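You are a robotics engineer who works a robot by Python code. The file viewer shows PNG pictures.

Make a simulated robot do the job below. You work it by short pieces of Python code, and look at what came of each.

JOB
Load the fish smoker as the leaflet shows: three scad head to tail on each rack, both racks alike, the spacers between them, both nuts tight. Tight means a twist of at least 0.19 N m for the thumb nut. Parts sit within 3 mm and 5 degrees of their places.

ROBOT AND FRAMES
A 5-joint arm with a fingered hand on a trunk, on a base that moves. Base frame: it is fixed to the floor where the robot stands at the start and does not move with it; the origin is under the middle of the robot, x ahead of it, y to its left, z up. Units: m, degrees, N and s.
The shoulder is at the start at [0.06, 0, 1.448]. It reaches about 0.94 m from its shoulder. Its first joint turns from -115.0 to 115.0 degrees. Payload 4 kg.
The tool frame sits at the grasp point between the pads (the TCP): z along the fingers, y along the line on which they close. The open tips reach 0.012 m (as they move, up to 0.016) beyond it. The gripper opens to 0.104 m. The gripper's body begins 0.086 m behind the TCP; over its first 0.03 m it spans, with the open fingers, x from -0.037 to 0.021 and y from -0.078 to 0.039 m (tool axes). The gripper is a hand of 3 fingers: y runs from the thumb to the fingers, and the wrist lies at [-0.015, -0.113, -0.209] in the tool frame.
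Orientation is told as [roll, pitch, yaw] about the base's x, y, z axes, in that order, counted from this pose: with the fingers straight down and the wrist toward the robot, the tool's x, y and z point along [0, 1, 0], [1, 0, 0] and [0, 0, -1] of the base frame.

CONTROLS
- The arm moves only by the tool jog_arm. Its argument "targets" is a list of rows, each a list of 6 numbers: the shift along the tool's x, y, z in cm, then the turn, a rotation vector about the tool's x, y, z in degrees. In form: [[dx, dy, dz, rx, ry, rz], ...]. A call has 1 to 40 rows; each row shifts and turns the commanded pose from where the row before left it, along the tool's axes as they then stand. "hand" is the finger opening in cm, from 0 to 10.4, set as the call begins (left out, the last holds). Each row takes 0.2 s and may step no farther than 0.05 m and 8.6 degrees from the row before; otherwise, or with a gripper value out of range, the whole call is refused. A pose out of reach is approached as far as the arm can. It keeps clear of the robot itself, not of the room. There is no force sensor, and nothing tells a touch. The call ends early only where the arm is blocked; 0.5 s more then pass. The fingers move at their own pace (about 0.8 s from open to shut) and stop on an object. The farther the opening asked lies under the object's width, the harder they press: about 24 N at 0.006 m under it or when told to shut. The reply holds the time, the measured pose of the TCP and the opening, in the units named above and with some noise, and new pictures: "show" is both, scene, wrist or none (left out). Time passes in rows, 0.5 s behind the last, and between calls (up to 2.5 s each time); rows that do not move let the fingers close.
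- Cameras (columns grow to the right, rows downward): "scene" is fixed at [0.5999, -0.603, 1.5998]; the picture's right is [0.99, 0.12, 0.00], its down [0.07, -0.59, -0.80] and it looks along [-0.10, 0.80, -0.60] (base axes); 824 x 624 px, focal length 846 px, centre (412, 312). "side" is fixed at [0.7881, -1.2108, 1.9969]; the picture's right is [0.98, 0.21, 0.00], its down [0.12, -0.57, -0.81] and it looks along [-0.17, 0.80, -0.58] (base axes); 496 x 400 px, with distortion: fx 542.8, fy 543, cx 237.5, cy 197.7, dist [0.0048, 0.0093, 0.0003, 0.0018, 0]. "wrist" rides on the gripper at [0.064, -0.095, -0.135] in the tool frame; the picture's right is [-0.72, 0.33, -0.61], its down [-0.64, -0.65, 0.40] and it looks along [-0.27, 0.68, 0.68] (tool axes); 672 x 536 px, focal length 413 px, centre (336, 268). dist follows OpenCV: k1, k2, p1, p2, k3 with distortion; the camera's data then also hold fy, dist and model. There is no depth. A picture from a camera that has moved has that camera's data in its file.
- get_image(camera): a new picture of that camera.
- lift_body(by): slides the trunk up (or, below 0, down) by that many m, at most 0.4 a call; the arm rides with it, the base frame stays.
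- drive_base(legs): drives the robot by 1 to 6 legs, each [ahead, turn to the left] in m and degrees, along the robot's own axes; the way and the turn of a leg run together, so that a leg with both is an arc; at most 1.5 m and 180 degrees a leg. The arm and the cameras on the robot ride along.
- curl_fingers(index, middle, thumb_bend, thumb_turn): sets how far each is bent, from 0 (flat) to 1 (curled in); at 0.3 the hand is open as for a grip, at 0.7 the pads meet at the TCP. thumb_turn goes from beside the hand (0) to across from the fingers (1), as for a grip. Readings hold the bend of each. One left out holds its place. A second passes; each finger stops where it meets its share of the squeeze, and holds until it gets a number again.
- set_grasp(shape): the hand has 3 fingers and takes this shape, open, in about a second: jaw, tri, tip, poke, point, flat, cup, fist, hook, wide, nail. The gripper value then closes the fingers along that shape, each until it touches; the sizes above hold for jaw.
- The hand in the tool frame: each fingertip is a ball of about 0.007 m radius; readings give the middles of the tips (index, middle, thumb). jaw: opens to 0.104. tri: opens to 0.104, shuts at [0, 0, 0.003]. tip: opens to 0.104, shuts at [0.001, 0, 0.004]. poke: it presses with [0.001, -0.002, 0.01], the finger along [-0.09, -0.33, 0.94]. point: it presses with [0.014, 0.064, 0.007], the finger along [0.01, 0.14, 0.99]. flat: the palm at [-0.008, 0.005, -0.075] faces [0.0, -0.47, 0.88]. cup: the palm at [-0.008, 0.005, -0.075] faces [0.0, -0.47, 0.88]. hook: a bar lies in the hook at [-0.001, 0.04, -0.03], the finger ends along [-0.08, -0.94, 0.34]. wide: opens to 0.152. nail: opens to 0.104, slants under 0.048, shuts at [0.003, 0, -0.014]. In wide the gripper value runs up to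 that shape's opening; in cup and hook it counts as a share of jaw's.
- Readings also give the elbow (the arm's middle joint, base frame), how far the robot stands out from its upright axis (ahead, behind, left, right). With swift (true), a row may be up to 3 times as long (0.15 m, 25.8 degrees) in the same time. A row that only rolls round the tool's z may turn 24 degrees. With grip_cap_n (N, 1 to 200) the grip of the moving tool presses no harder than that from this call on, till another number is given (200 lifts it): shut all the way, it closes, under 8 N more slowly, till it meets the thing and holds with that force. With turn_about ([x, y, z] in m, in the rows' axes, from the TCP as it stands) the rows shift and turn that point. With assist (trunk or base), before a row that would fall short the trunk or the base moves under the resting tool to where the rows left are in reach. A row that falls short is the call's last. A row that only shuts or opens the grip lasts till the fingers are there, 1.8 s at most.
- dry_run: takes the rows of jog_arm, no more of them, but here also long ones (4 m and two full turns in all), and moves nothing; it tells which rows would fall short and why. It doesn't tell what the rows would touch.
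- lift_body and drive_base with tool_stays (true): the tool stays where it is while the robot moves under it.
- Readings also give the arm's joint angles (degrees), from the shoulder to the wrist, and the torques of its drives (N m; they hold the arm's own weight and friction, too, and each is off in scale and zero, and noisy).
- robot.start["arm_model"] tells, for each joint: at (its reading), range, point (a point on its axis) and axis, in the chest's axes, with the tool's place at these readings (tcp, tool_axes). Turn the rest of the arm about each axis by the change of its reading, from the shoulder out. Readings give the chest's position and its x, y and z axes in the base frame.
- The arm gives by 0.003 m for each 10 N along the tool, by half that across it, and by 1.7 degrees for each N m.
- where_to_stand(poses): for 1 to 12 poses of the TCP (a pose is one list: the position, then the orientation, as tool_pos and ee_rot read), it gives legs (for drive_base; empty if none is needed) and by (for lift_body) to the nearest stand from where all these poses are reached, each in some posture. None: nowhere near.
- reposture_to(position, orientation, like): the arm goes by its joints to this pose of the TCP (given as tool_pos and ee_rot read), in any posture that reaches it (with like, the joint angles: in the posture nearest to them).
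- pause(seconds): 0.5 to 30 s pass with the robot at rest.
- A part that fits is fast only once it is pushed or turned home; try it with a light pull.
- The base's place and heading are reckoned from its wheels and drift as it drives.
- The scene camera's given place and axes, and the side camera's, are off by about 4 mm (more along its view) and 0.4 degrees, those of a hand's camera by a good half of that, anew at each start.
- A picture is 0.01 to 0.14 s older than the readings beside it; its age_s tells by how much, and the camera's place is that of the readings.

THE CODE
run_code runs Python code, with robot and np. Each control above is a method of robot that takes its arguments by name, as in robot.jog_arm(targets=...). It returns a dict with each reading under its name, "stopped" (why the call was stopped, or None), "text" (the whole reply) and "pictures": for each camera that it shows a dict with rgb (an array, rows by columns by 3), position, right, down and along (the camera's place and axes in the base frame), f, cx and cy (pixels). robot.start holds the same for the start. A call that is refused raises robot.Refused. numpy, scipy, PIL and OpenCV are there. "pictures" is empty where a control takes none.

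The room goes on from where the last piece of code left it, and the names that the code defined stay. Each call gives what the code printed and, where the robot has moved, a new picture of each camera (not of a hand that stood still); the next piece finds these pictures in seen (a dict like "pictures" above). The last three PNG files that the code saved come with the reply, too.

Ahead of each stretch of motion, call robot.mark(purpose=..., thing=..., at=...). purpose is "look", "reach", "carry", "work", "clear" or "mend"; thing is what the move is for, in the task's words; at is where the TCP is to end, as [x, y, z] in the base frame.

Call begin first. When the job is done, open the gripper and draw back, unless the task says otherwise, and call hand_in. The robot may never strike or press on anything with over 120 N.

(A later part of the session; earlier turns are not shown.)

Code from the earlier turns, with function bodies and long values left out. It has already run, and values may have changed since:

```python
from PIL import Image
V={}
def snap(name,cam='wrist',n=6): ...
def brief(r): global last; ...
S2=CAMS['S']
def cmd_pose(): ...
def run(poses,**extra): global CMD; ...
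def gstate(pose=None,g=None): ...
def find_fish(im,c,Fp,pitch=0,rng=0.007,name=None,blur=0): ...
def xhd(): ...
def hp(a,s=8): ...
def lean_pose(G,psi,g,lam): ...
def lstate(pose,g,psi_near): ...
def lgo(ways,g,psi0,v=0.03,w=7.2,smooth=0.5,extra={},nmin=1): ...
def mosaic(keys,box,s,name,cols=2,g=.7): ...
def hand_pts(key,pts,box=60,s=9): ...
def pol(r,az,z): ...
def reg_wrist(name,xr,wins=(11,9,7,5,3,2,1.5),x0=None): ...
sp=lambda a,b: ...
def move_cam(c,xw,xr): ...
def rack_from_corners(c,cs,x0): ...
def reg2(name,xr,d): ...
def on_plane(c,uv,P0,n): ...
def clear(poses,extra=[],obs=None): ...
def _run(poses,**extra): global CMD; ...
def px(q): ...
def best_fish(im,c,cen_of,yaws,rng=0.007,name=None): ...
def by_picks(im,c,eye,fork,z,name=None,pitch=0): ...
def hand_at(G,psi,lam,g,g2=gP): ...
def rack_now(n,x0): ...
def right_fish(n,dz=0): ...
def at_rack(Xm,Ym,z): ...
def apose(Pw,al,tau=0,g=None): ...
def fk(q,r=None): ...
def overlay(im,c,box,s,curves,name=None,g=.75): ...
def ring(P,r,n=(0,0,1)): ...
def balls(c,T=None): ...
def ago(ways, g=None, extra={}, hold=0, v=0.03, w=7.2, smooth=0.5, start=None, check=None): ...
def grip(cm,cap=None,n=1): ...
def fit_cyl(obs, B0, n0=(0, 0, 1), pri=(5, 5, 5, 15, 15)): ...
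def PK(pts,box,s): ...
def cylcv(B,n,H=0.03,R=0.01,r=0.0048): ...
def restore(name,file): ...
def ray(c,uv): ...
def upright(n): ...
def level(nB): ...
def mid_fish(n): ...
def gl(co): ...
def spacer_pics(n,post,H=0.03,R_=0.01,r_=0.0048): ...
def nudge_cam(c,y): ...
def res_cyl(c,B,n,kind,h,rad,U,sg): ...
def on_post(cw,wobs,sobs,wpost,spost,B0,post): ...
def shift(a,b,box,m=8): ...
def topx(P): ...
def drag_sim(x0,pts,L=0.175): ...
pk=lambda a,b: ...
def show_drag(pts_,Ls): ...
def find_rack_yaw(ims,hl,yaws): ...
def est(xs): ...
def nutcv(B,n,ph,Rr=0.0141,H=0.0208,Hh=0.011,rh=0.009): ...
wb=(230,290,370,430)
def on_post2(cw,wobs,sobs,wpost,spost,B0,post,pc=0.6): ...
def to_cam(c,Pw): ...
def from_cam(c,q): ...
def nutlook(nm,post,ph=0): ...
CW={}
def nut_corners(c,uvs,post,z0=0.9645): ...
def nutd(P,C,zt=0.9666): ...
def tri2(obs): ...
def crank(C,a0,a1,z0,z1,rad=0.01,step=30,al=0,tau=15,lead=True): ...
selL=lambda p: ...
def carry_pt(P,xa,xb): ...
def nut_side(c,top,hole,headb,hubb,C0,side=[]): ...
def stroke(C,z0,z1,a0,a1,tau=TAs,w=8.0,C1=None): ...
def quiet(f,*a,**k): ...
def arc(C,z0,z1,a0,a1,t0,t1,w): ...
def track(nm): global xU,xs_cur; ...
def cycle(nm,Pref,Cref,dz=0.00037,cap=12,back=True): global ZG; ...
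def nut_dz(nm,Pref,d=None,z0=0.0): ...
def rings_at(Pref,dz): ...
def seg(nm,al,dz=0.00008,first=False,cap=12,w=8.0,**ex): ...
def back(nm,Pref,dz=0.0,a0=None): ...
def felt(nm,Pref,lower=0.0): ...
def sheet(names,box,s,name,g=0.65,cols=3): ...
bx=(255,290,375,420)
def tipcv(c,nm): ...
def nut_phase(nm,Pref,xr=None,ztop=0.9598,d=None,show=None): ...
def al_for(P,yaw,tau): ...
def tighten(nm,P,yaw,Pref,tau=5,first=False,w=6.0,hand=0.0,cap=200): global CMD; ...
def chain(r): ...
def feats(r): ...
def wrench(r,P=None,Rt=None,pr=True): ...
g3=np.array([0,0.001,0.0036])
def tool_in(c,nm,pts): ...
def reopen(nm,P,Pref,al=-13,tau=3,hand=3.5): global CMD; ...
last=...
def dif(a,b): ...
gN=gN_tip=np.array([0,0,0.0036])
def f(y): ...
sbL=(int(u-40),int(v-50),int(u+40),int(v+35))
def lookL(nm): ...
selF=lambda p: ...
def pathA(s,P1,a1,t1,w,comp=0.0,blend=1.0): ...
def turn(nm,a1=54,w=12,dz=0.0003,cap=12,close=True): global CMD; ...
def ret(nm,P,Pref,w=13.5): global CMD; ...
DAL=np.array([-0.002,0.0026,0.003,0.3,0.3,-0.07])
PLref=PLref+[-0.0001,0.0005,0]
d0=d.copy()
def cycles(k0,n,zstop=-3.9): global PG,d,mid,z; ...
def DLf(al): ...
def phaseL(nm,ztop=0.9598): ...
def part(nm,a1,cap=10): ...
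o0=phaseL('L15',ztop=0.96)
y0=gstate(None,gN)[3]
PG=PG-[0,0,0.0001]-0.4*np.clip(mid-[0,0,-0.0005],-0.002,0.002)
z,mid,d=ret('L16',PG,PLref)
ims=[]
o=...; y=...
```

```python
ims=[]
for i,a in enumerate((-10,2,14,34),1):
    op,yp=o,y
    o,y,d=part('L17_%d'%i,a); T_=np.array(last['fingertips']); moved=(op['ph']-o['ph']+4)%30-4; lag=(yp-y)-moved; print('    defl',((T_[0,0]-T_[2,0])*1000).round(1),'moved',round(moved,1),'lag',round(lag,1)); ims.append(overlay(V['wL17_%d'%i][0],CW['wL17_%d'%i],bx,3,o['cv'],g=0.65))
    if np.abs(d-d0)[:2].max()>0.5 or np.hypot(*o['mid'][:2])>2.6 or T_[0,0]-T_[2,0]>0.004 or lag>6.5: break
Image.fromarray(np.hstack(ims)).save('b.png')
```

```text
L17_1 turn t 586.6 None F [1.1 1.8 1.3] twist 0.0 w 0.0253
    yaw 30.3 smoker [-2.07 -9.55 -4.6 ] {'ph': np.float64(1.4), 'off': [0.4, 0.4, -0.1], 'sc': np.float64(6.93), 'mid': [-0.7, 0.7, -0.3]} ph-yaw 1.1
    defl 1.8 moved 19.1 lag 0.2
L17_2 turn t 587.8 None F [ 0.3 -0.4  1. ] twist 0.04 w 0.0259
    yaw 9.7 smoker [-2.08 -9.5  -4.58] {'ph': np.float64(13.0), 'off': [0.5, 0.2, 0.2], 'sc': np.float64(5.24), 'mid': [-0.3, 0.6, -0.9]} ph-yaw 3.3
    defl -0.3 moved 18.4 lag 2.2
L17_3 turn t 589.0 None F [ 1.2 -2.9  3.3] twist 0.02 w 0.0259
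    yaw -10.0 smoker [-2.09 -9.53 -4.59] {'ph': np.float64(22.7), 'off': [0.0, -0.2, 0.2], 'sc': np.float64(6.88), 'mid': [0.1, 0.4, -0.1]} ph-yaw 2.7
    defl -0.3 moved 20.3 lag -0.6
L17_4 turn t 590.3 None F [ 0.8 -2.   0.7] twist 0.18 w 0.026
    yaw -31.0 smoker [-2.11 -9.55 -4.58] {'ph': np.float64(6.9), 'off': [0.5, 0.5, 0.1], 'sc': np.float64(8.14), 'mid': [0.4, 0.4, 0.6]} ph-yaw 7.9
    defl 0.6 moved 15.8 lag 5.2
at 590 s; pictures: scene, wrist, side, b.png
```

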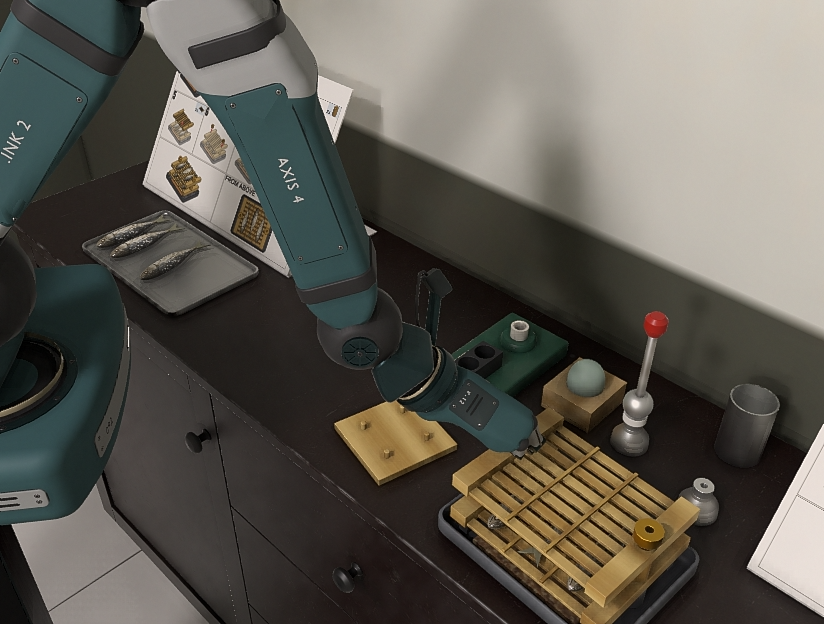

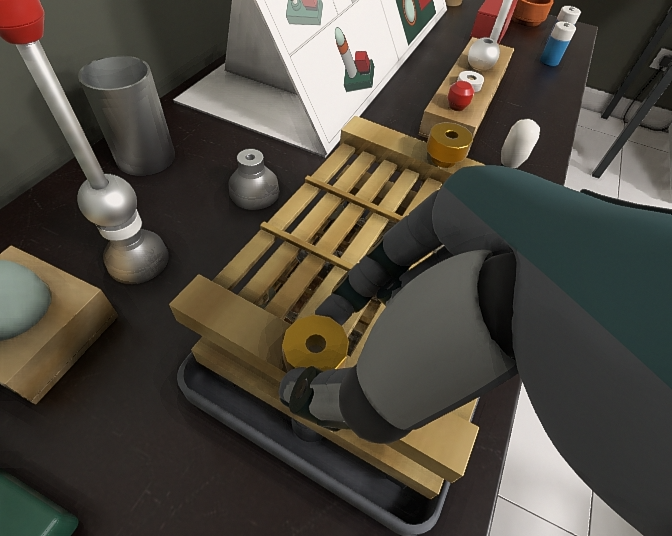

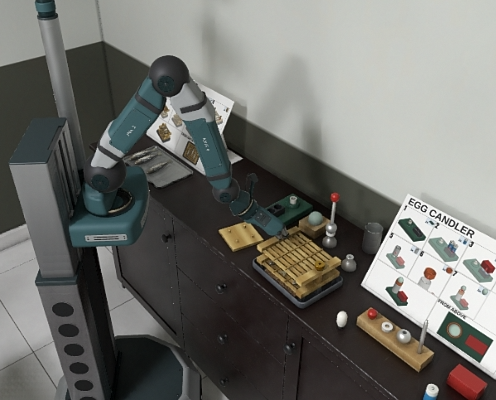

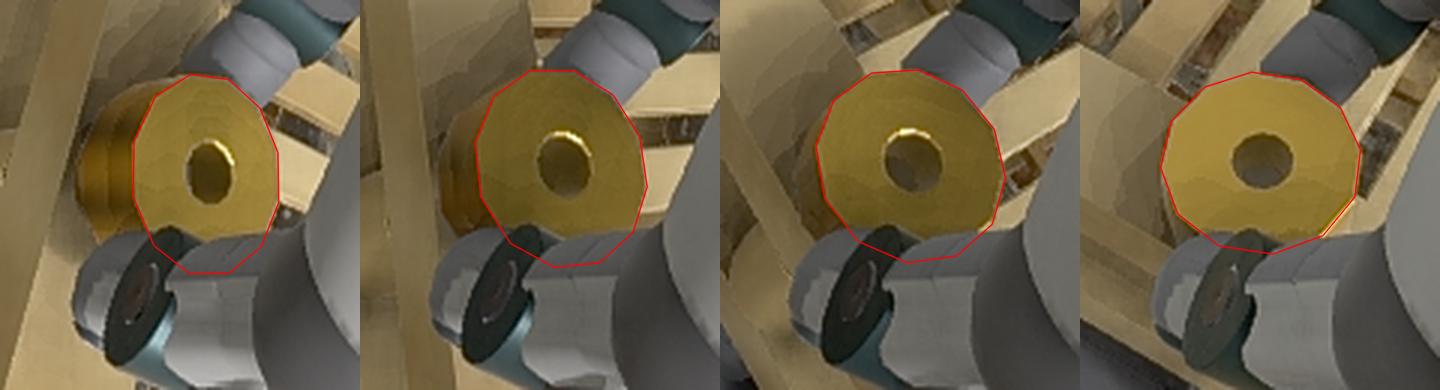

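```python
PG=PG-[0,0,0.0001]-0.4*np.clip(mid-[0,0,-0.0005],-0.002,0.002)
z,mid,d=ret('L17',PG,PLref); o=phaseL('L17'); y=gstate(None,gN)[3]; print(o['ph'],y); ims=[]
for i,a in enumerate((-20,-6,6,20)):
    op,yp=o,y
    o,y,d=part('L18_%d'%i,a); T_=np.array(last['fingertips']); moved=(op['ph']-o['ph']+4)%30-4; lag=(yp-y)-moved; print('    defl',((T_[0,0]-T_[2,0])*1000).round(1),'moved',round(moved,1),'lag',round(lag,1)); ims.append(overlay(V['wL18_%d'%i][0],CW['wL18_%d'%i],bx,3,o['cv'],g=0.65))
    if np.abs(d-d0)[:2].max()>0.5 or np.hypot(*o['mid'][:2])>2.6 or T_[0,0]-T_[2,0]>0.004 or (lag>6.5 and i>0) or lag>16: break
Image.fromarray(np.hstack(ims)).save('b.png')
```

```text
back t 592.8 None smoker [-2.11 -9.57 -4.59] nut (np.float64(-4.55), np.float64(0.0), np.float64(5.44)) mid [0.6 0.  0.6]
6.4 66.0
L18_0 turn t 594.2 None F [ 0.4 -0.8  1. ] twist 0.01 w 0.0256
    yaw 44.8 smoker [-2.09 -9.51 -4.6 ] {'ph': np.float64(3.9), 'off': [1.7, 0.6, -1.3], 'sc': np.float64(7.16), 'mid': [-2.2, -0.2, 0.9]} ph-yaw 19.1
    defl -0.5 moved 2.5 lag 18.7
at 594 s; pictures: scene, wrist, side, b.png
```

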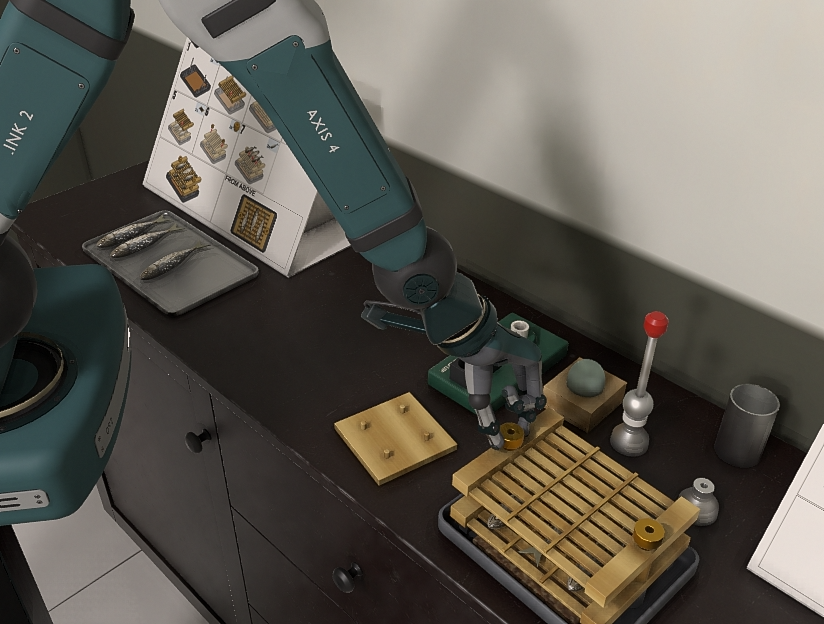

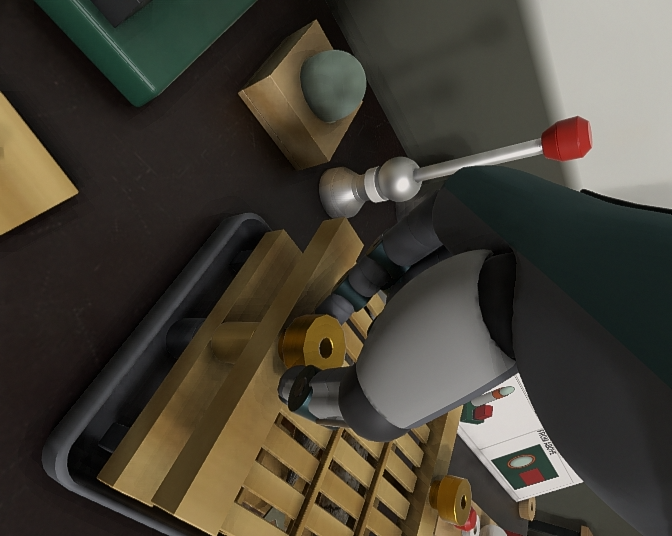

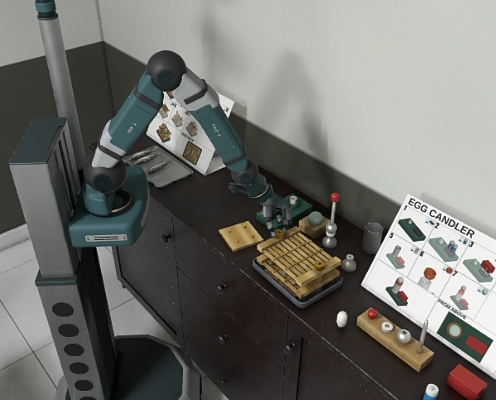

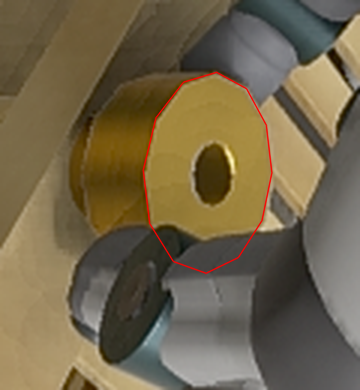

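```python
ims=[]
for i,a in enumerate((-6,6,20),1):
    op,yp=o,y
    o,y,d=part('L18_%d'%i,a); T_=np.array(last['fingertips']); moved=(op['ph']-o['ph']+4)%30-4; lag=(yp-y)-moved; print('    defl',((T_[0,0]-T_[2,0])*1000).round(1),'moved',round(moved,1),'lag',round(lag,1)); ims.append(overlay(V['wL18_%d'%i][0],CW['wL18_%d'%i],bx,3,o['cv'],g=0.65))
    if np.abs(d-d0)[:2].max()>0.5 or np.hypot(*o['mid'][:2])>2.6 or T_[0,0]-T_[2,0]>0.004 or lag>6.5: break
Image.fromarray(np.hstack(ims)).save('b.png')
```

```text
L18_1 turn t 595.6 None F [-0.  -1.6 -0.5] twist 0.14 w 0.0236
    yaw 23.7 smoker [-2.12 -9.55 -4.58] {'ph': np.float64(22.4), 'off': [0.6, 0.2, -0.7], 'sc': np.float64(6.56), 'mid': [-0.8, 0.7, -0.3]} ph-yaw 28.7
    defl 2.0 moved 11.5 lag 9.6
at 596 s; pictures: scene, wrist, side, b.png
```

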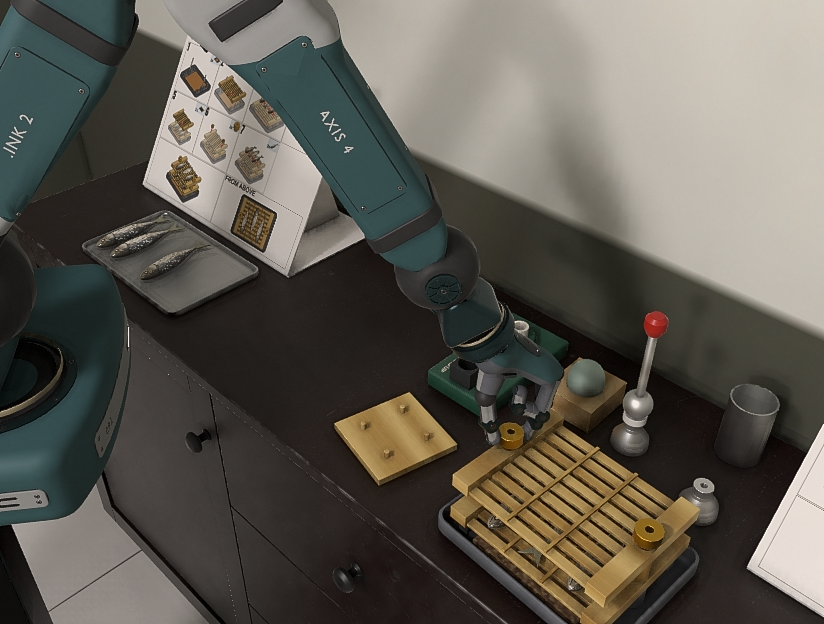

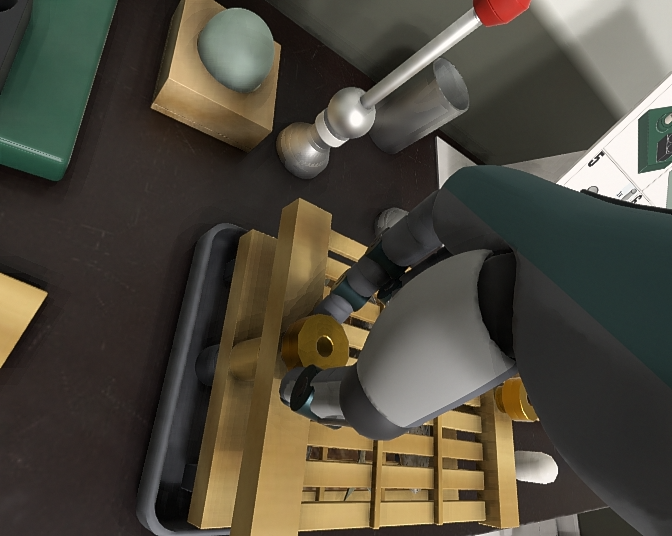

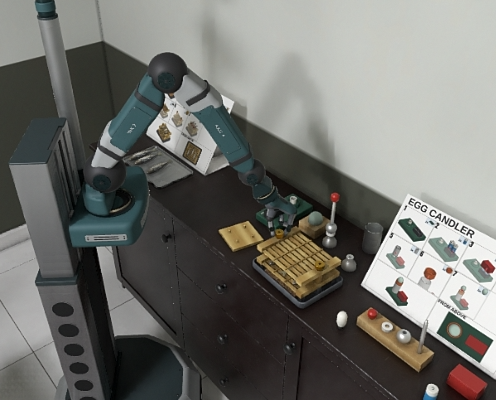

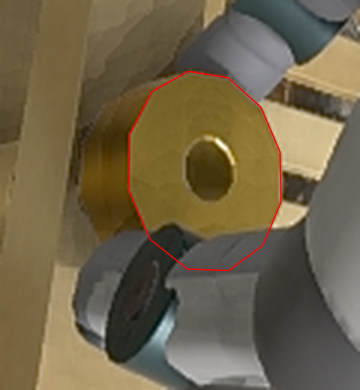

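```python
CMD=cmd_pose(); s=gstate(CMD,gN); P3=s[:3]+[0.0005,-0.0005,0.0003]; print(P3)
robot.mark(purpose='reach',thing='left thumb nut, with three fingers to tighten it',at=list(map(float,apose(P3,-13,3,g3)[0])))
r=ago([[s[0],s[1],s[2]+0.001,s[5],s[4]],[*P3[:2],P3[2]+0.024,-13,3]],g=gN,v=0.011,smooth=0,extra=dict(hand=3.8,grip_cap_n=200))
r=robot.set_grasp(shape='tri'); brief(r); gN=g3
r=grip(4.2,200)
r=ago([[*P3[:2],P3[2]+0.011,-13,3],[*P3,-13,3]],g=g3,v=0.012,extra=dict(hand=3.6))
d=track('L19'); snap('wL19',n=4); o=phaseL('L19'); print(d,{k:v for k,v in o.items() if k!='cv'}); wrench(r)
overlay(V['wL19'][0],CW['wL19'],wb,7,o['cv'],'a.png',g=0.6); overlay(V['sL19'][0],S2,sbL,10,o['cv'],'b.png')
```

```text
[0.6283 0.0486 0.9561]
t 596.7 stopped None pos [0.6294, 0.0488, 0.9846] rot [-12.9, 3.2, 32.6] q [0.9, 23.7, 0.0, 126.4, 0.0, -6.0, -22.4] tq [-0.19, -10.21, -0.5, -6.63, 0.06, -0.6, -0.06]
  bend [0.55, 0.95, 0.57, 1.0] xhd [[0.9, 18.9, 19.1], [-9.9, 27.2, -42.7], [0.5, -22.8, -13.7]]
  gstate [  0.6297   0.048    0.9811  32.6      3.2    -12.9   ] want [  0.6283   0.0486   0.9801  32.6304   3.     -13.    ] w 0.0366
t 597.6 stopped None pos [0.6292, 0.0489, 0.9847] rot [-12.9, 3.1, 32.6] q [0.8, 23.7, 0.0, 126.4, 0.0, -6.0, -22.4] tq [0.3, -10.29, -0.75, -6.08, 0.04, -0.61, 0.04]
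  bend [0.32, 0.34, 0.35, 0.98] xhd [[9.1, 41.1, 36.9], [-9.0, 40.9, 35.5], [0.1, -48.2, -34.2]]
t 599.8 stopped None pos [0.6292, 0.0489, 0.9847] rot [-12.9, 3.1, 32.6] q [0.8, 23.7, 0.0, 126.4, 0.0, -6.0, -22.4] tq [0.27, -10.17, -0.94, -6.34, 0.05, -0.62, -0.03]
  bend [0.54, 0.55, 0.53, 1.0] xhd [[9.0, 20.3, 20.1], [-8.1, 19.5, 18.3], [0.2, -24.4, -14.3]]
  width 0.0427 [[9.0, 28.3, 3.8], [-8.1, 26.6, 2.9], [0.2, -28.1, 3.3]]
t 600.8 stopped None pos [0.6274, 0.0488, 0.9597] rot [-12.9, 3.1, 32.6] q [0.8, 27.2, 0.0, 126.6, 0.0, -9.8, -22.3] tq [0.5, -10.86, -0.83, -6.11, 0.07, -0.61, -0.03]
  bend [0.56, 0.56, 0.57, 1.0] xhd [[9.4, 17.5, 18.7], [-9.6, 17.4, 18.3], [-0.4, -22.7, -13.1]]
  gstate [  0.6285   0.0486   0.9561  32.6      3.1    -12.9   ] want [  0.6283   0.0486   0.9561  32.5952   3.     -13.    ] w 0.0345
[-2.13 -9.58 -4.59] {'ph': np.float64(20.3), 'off': [0.2, 0.6, -0.1], 'sc': np.float64(9.92), 'mid': [-0.3, -0.7, -0.7]}
  F [ 0.1 -0.2  0.8] M [-0.02  0.04  0.02] cw twist -0.02 +- 0.07 e [ 0.1  -0.32 -0.43 -0.01 -0.03]
at 601 s; pictures: scene, wrist, side, a.png, b.png
```

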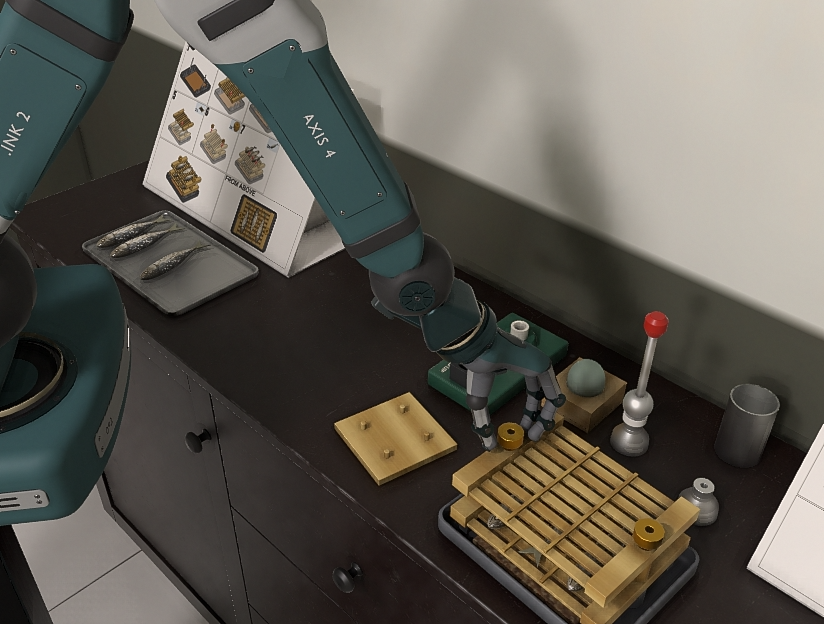

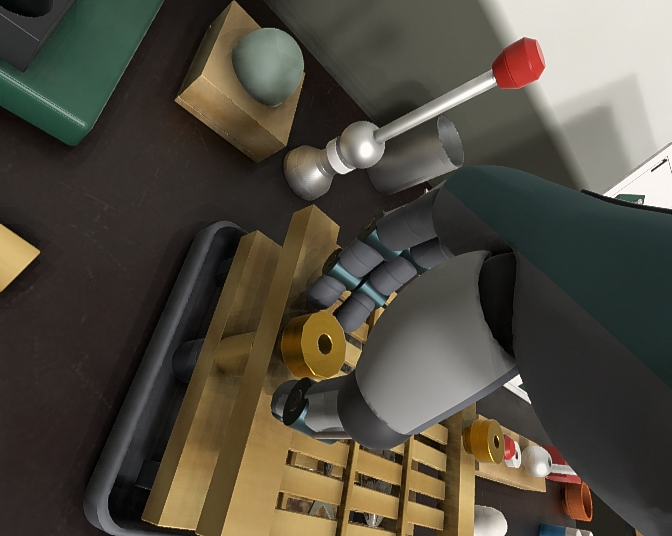

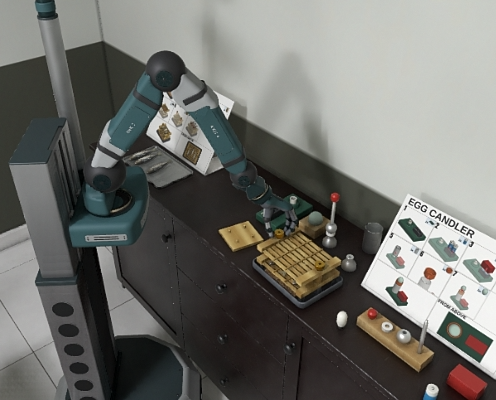

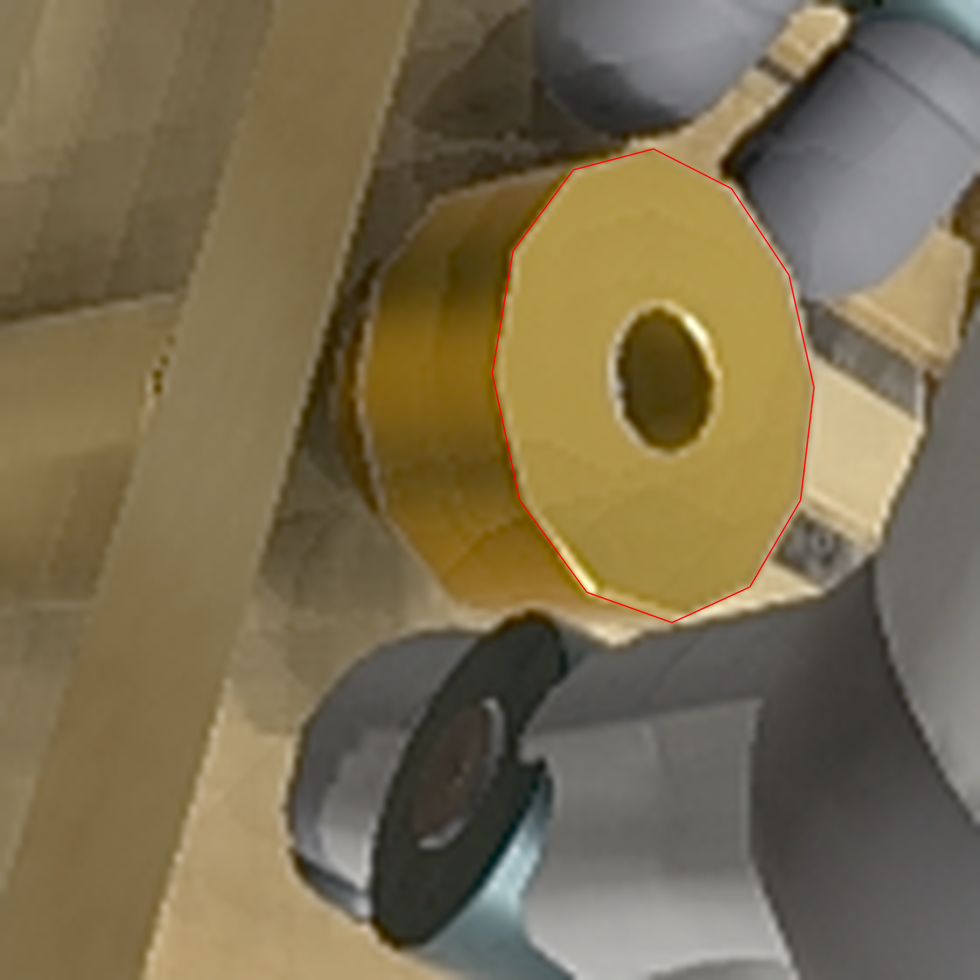

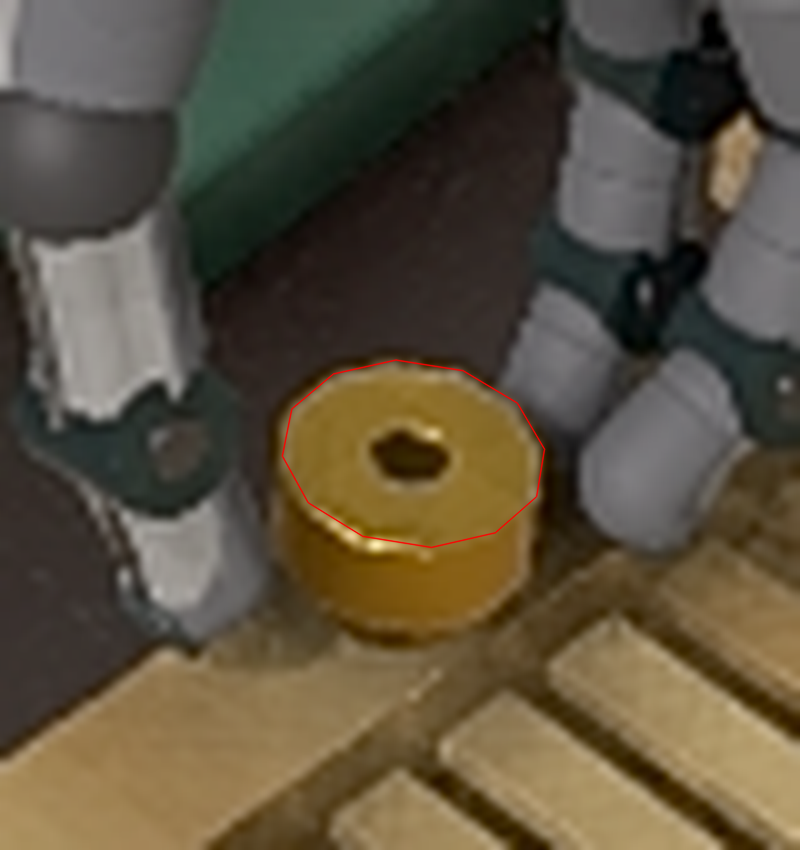

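```python
nut_phase_R=nut_phase
def nut_phase(nm,Pref,xr=None,ztop=0.9598,d=None):
    if Pref is PLref and d is None: d=DLf(gstate(V[nm][2],gN)[5])
    return nut_phase_R(nm,Pref,xr,ztop,d)
PtL=P3+[0.0002,0.0004,0.0004]; TOT=[0.0]; php=[o['ph']]
def step(nm,P,yaw,first=False):
    r,d,o=tighten(nm,P,yaw,PLref,tau=3,w=5,first=first); W=wrench(r); mv=(php[0]-o['ph']+4)%30-4; php[0]=o['ph']; TOT[0]+=mv; print('   moved',round(mv,1),'total',round(TOT[0],1))
    return np.abs(d-d0).max()<0.7 and np.hypot(*o['mid'][:2])<3.2 and not r['stopped'], overlay(V['w'+nm][0],CW['w'+nm],bx,4,o['cv'],g=0.65), -W[5]
robot.mark(purpose='work',thing='tighten the left thumb nut',at=list(map(float,apose(PtL,19,3,gN)[0])))
ok,i1,tw=step('L20',PtL-[0,0,0.0005],10,first=True); ims=[i1]
if ok: ok,i2,tw=step('L21',PtL-[0,0,0.0018],-13); ims.append(i2)
Image.fromarray(np.hstack(ims)).save('a.png')
```

```text
L20 t 603.0 None al 2.0 yaw 10.1 drift [-0.4 -0.3  0.4] read-P [-0.4  0.1 -0.1] tq [1.71, -10.92, -6.07, -0.73, -0.01] tips [[8.1, 16.1, 3.7], [-1.1, -16.9, 2.7]] smoker [-2.12 -9.55 -4.59] 
     phase 7.0 off [1.1, -0.0, -0.8] mid [-1.4, 0.6, 0.2] sc 6.68
  F [ 0.9 -2.3  0.4] M [-0.    0.   -0.09] cw twist 0.09 +- 0.07 e [ 1.31 -0.26 -0.29 -0.11 -0.  ]
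   moved 13.3 total 13.3
L21 t 604.7 None al 18.3 yaw -12.8 drift [ 0.1 -0.1  0.9] read-P [-0.2 -0.7  1.8] tq [1.81, -9.64, -4.97, -0.6, 0.09] tips [[8.1, 16.1, 3.7], [-1.5, -17.8, 2.7]] smoker [-2.13 -9.55 -4.59] 
     phase 16.3 off [-0.1, 0.1, 0.7] mid [-0.0, 0.2, -1.1] sc 6.42
  F [ 1.  -2.2 -1.9] M [-0.   -0.01 -0.24] cw twist 0.24 +- 0.07 e [1.41 0.79 0.33 0.12 0.11]
   moved 20.7 total 34.0
at 605 s; pictures: scene, wrist, side, a.png
```

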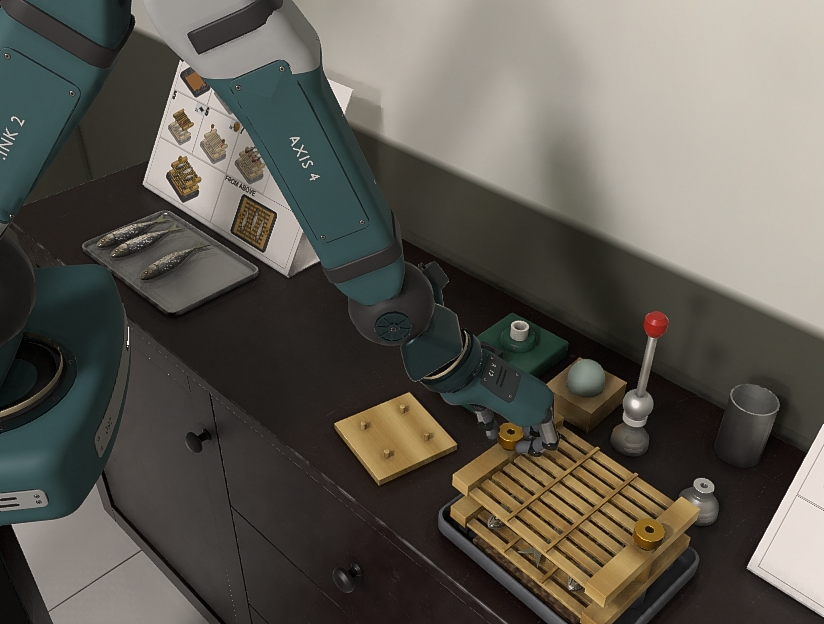

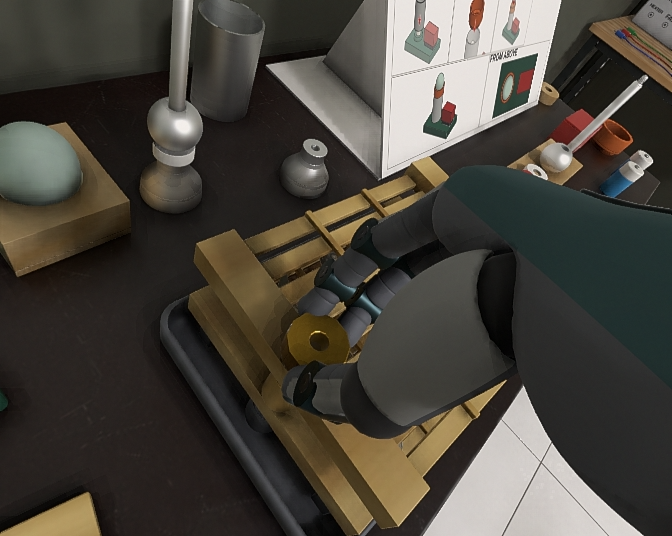

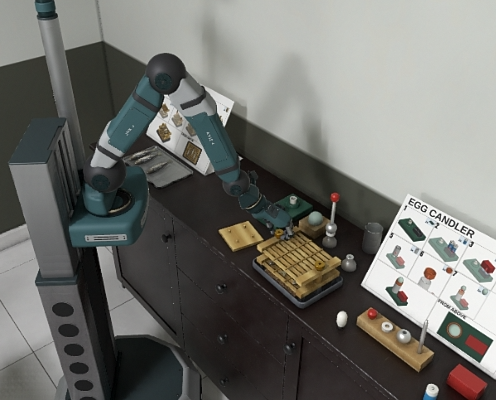

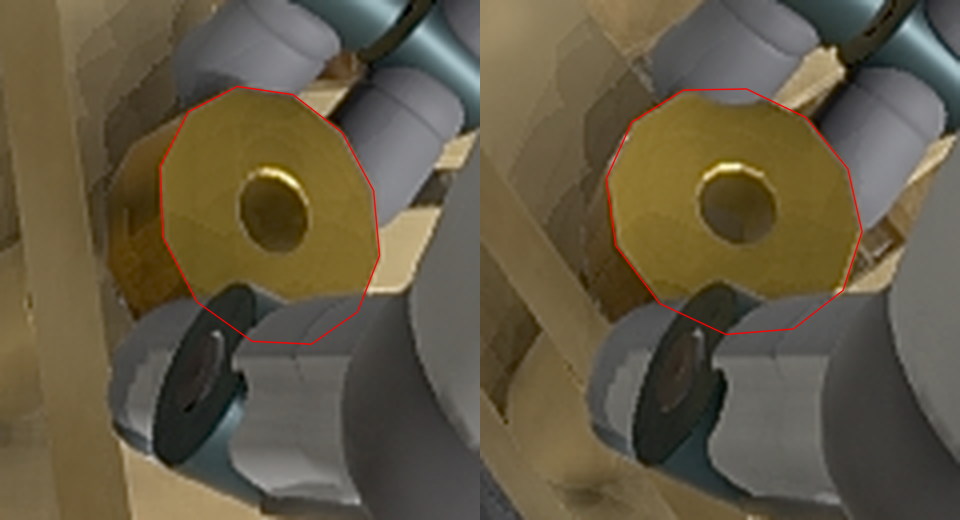

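```python
PtL2=PtL+[0.0003,0,-0.0013]
o=reopen('L22',PtL2,PLref,al=-14); php[0]=o['ph']; m=np.array(o['mid'])+[0,0,o['off'][2]]
print(m)
if np.hypot(*m[:2])<2 and -2.0<m[2]<1.8:
    ok,i1,tw=step('L23',PtL2-[0,0,0.0004],10,first=True); ims=[i1]
    if ok: ok,i2,tw=step('L24',PtL2-[0,0,0.0016],-13); ims.append(i2)
    Image.fromarray(np.hstack(ims)).save('a.png')
```

```text
L22 t 607.8 smoker [-2.13 -9.6  -4.59] {'ph': np.float64(14.1), 'off': [0.2, 0.6, 0.2], 'sc': np.float64(10.32), 'mid': [-0.3, -1.2, -1.4]}
  F [ 0.4 -0.1 -0.8] M [ 0.02 -0.03 -0.02] cw twist 0.02 +- 0.07 e [ 0.11  0.24  0.21 -0.06  0.02]
[-0.3 -1.2 -1.2]
L23 t 610.3 None al 2.0 yaw 10.3 drift [-0.4 -0.8  0. ] read-P [ 0.1  0.1 -0.8] tq [0.99, -11.67, -8.02, -1.42, 0.09] tips [[8.2, 14.9, 4.5], [-4.3, -17.8, 2.7]] smoker [-2.13 -9.56 -4.58] 
     phase 10.4 off [1.3, -0.1, -1.1] mid [-0.9, 1.0, -0.5] sc 7.1
  F [4.  0.  0.3] M [-0.01  0.04 -0.08] cw twist 0.08 +- 0.07 e [ 0.59 -0.96 -2.26 -0.8   0.1 ]
   moved 3.7 total 37.7
L24 t 612.1 None al 18.3 yaw -12.8 drift [0.1 0.4 1.2] read-P [-0.3  0.2  1.3] tq [0.21, -10.2, -5.96, -1.01, 0.31] tips [[8.0, 15.8, 4.2], [-1.4, -18.0, 3.1]] smoker [-2.13 -9.56 -4.59] 
     phase 17.7 off [0.1, 0.4, 0.1] mid [-0.1, 0.7, -1.4] sc 6.84
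  F [ 2.1  1.7 -1.7] M [-0.   -0.01 -0.35] cw twist 0.35 +- 0.07 e [-0.19  0.26 -0.71 -0.29  0.33]
   moved 22.7 total 60.4
at 612 s; pictures: scene, wrist, side, a.png
```

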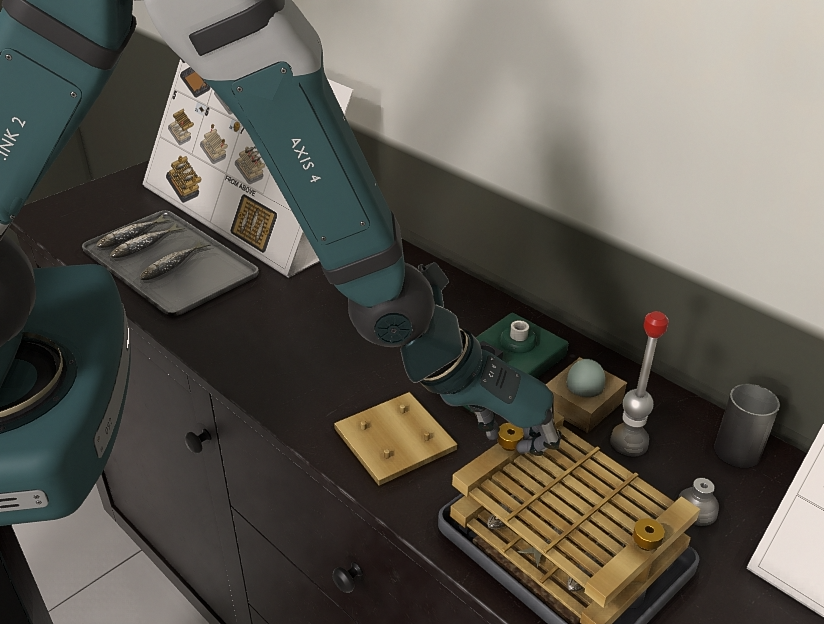

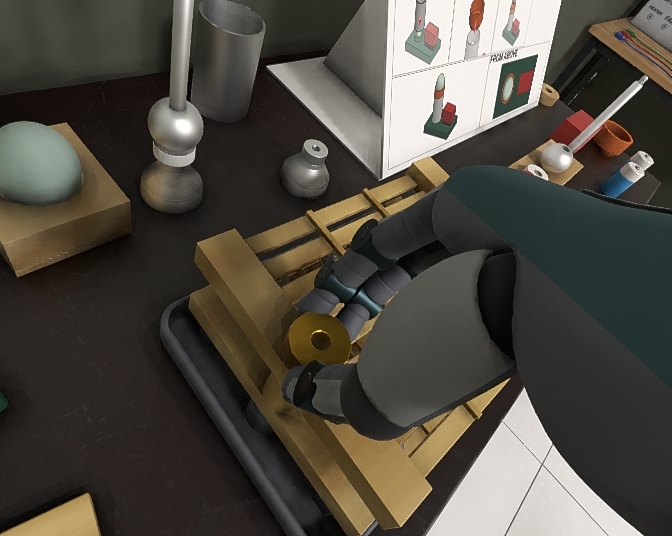

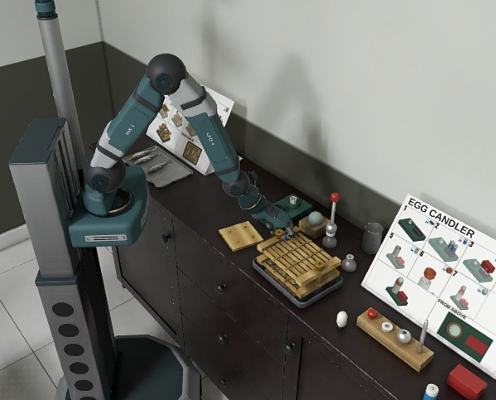

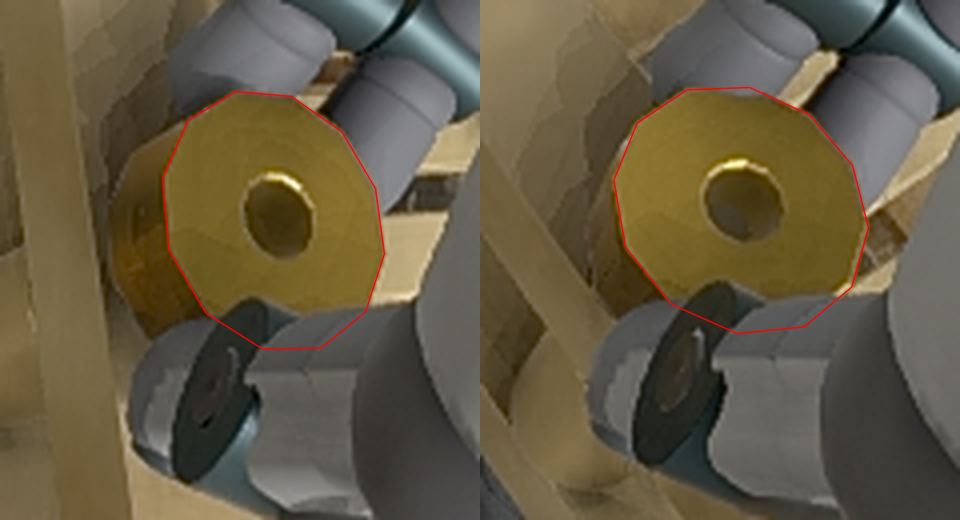

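```python
PtL2=PtL2+[0.0002,0.0005,0.0003]
o=reopen('L25',PtL2,PLref,al=-14); php[0]=o['ph']; m=np.array(o['mid'])+[0,0,o['off'][2]]
print(m)
if np.hypot(*m[:2])<2 and -2.0<m[2]<1.8:
    ok,i1,tw=step('L26',PtL2-[0,0,0.0004],4,first=True); ims=[i1]
    if ok: ok,i2,tw=step('L27',PtL2-[0,0,0.0016],-13); ims.append(i2)
    Image.fromarray(np.hstack(ims)).save('a.png')
```

```text
L25 t 615.2 smoker [-2.14 -9.6  -4.59] {'ph': np.float64(22.7), 'off': [0.3, 0.7, 0.0], 'sc': np.float64(9.96), 'mid': [0.4, -0.5, -1.3]}
  F [-1.   1.   1.7] M [-0.01  0.01  0.06] cw twist -0.06 +- 0.07 e [-0.64 -0.64 -0.22 -0.01 -0.  ]
[ 0.4 -0.5 -1.3]
L26 t 618.3 None al 5.9 yaw 4.5 drift [ 0.4 -0.3  1.1] read-P [ 0.2 -0.1  0.4] tq [1.17, -10.62, -5.25, -0.42, 0.16] tips [[9.5, 13.9, 3.8], [-3.1, -18.3, 3.1]] smoker [-2.13 -9.56 -4.59] 
     phase 8.7 off [1.2, -0.1, -1.0] mid [-1.0, 1.7, -0.3] sc 6.5
  F [-0.9 -1.3  0.5] M [-0.    0.01 -0.27] cw twist 0.27 +- 0.07 e [0.77 0.04 0.44 0.21 0.17]
   moved 14.0 total 74.4
L27 t 619.7 None al 18.3 yaw -12.6 drift [-0.1  0.   1. ] read-P [0.7 1.  1.5] tq [1.02, -9.01, -2.69, 0.12, 0.19] tips [[9.3, 15.1, 5.3], [-0.5, -18.4, 3.2]] smoker [-2.15 -9.56 -4.6 ] 
     phase 24.2 off [0.8, -0.2, -0.8] mid [-0.2, 1.2, -0.7] sc 6.6
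  F [-3.7 -1.3 -1.1] M [-0.01 -0.06 -0.45] cw twist 0.45 +- 0.07 e [0.62 1.46 2.57 0.84 0.21]
   moved 14.5 total 88.9
at 620 s; pictures: scene, wrist, side, a.png
```

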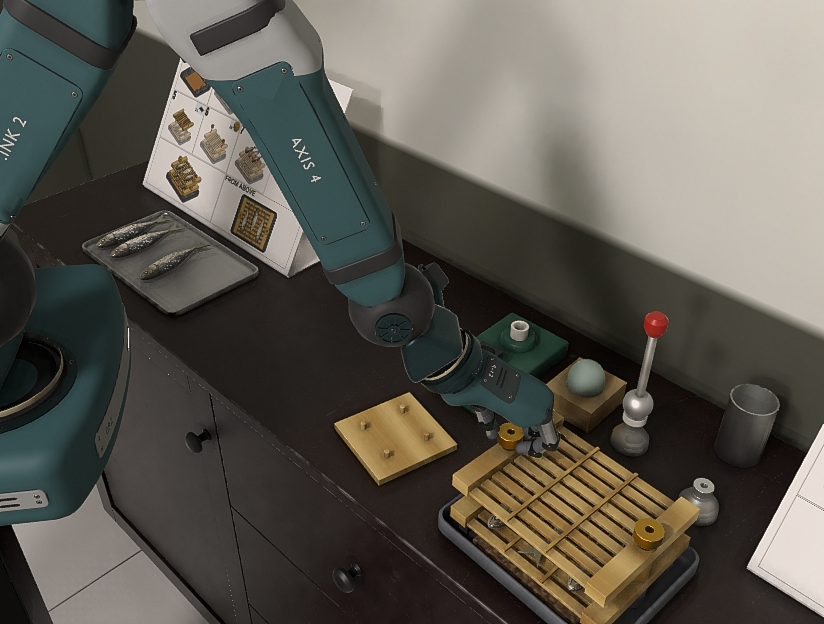

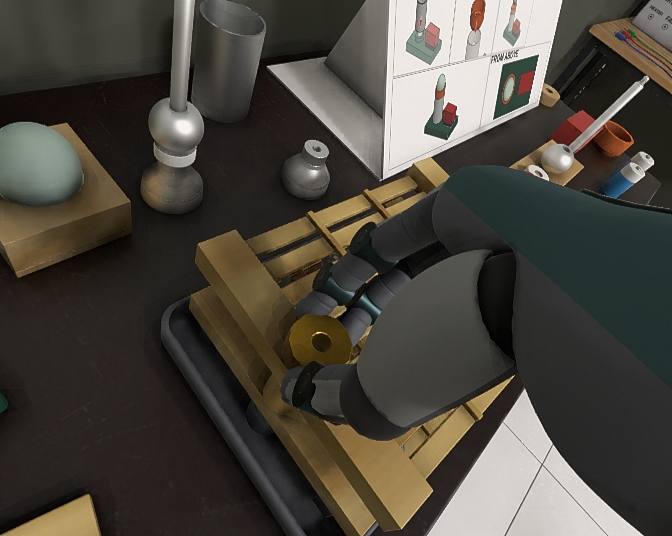

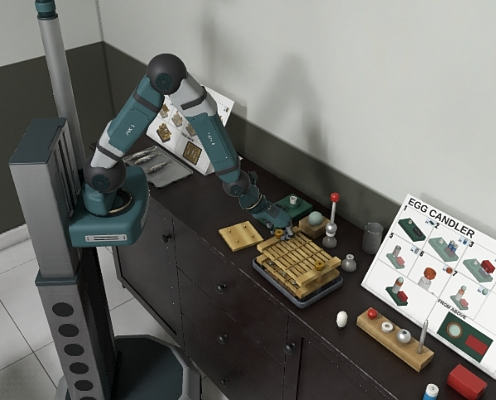

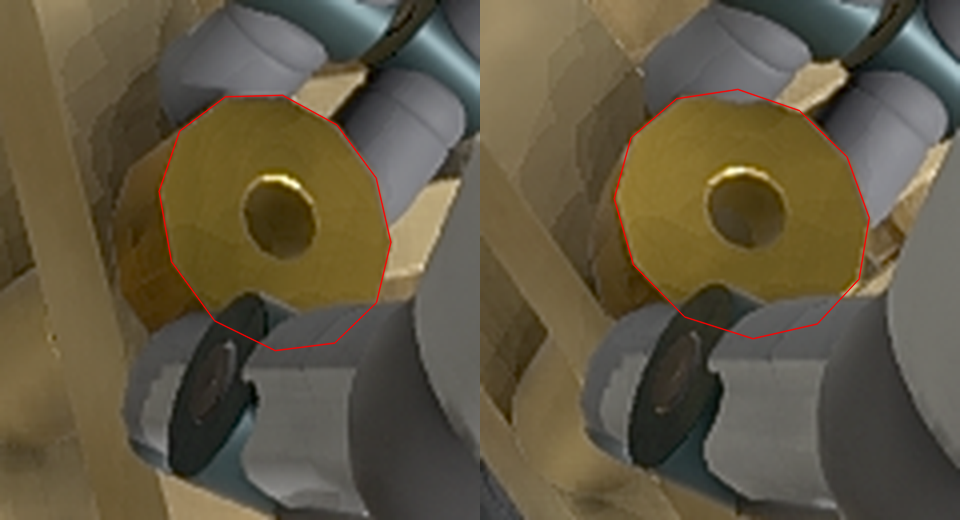

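```python
for i in range(2):
    r=robot.pause(seconds=0.5); last=r; print(r['joint torques']); wrench(r)
snap('wL28',n=4); o=nut_phase('wL28',PLref); print({k:v for k,v in o.items() if k!='cv'})
```

```text
[0.54, -9.61, -0.33, -3.18, 0.02, 0.03, 0.18]
  F [-3.9 -0.5  0.1] M [-0.   -0.02 -0.37] cw twist 0.37 +- 0.07 e [0.14 0.86 2.08 0.75 0.2 ]
[0.44, -9.24, -0.71, -3.47, 0.01, 0.02, 0.21]
  F [-2.9 -0.  -1.1] M [ 0.    0.01 -0.39] cw twist 0.39 +- 0.07 e [0.04 1.23 1.79 0.74 0.23]
{'ph': np.float64(23.2), 'off': [0.2, -0.2, -0.1], 'sc': np.float64(6.52), 'mid': [0.1, 0.8, -1.6]}
at 621 s; pictures: scene, wrist, side
```

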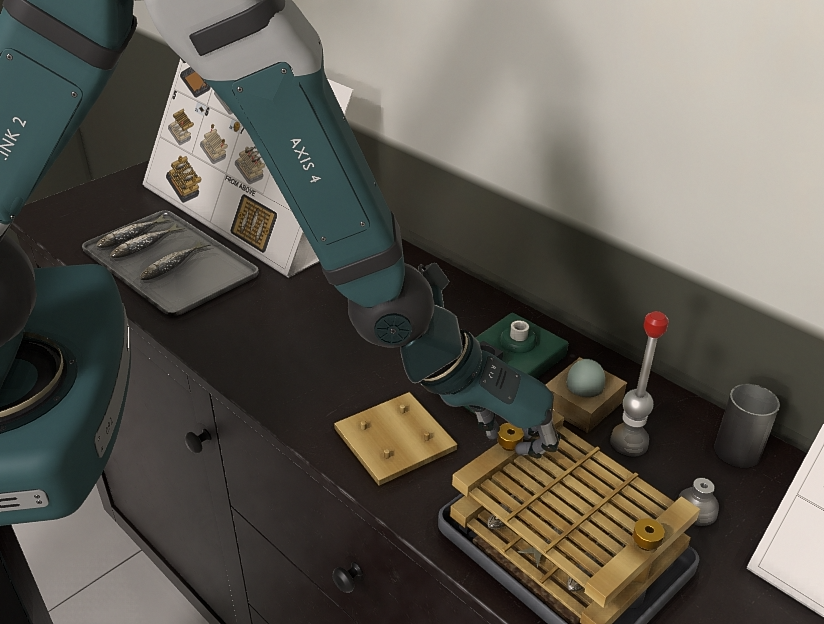

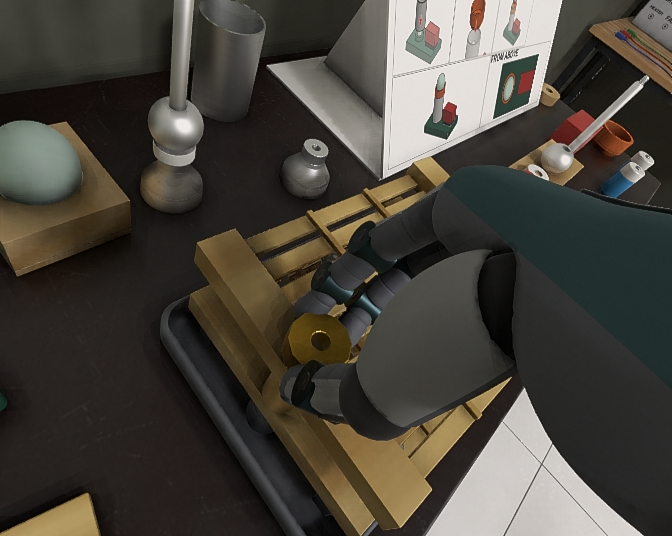

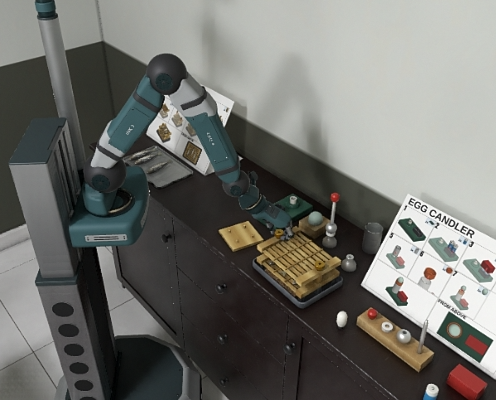

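```python
CMD=cmd_pose(); s=gstate(CMD,gN)
robot.mark(purpose='clear',thing='left thumb nut',at=list(map(float,CMD[0]+[-0.012,0.012,0.045])))
r=quiet(run,[CMD],hand=3.7,grip_cap_n=200)
r=ago([[s[0],s[1],s[2]+0.02,s[5],3],[s[0]-0.015,s[1]+0.015,s[2]+0.05,10,10]],g=gN,v=0.022)
d=track('L29'); snap('wL29'); o=nut_phase('wL29',PLref); print(d,{k:v for k,v in o.items() if k!='cv'})
import linecache
ks=[k for k in linecache.cache if k.startswith('<') or 'piece' in k]; print(len(ks),ks[:3],ks[-2:], find_fish.__code__.co_filename)
```

```text
t 623.4 stopped None pos [0.6144, 0.064, 1.0081] rot [10.0, 9.9, -3.2] q [1.9, 20.0, 0.0, 124.7, 0.0, 6.6, 21.2] tq [-0.2, -9.38, -0.37, -7.11, 0.06, -0.5, 0.03]
  bend [0.55, 0.56, 0.55, 1.0] xhd [[8.3, 18.1, 18.9], [-8.9, 19.3, 17.8], [-0.3, -23.4, -13.9]]
  gstate [ 0.6148  0.0646  1.0044 -3.2     9.9    10.    ] want [ 0.6139  0.0636  1.0037 -3.1853 10.     10.    ] w 0.0388
[-2.16 -9.6  -4.59] {'ph': np.float64(21.1), 'off': [1.0, -0.3, -1.0], 'sc': np.float64(9.7), 'mid': [-14.8, 15.1, 50.0]}
0 [] [] code66
at 623 s; pictures: scene, wrist, side
```

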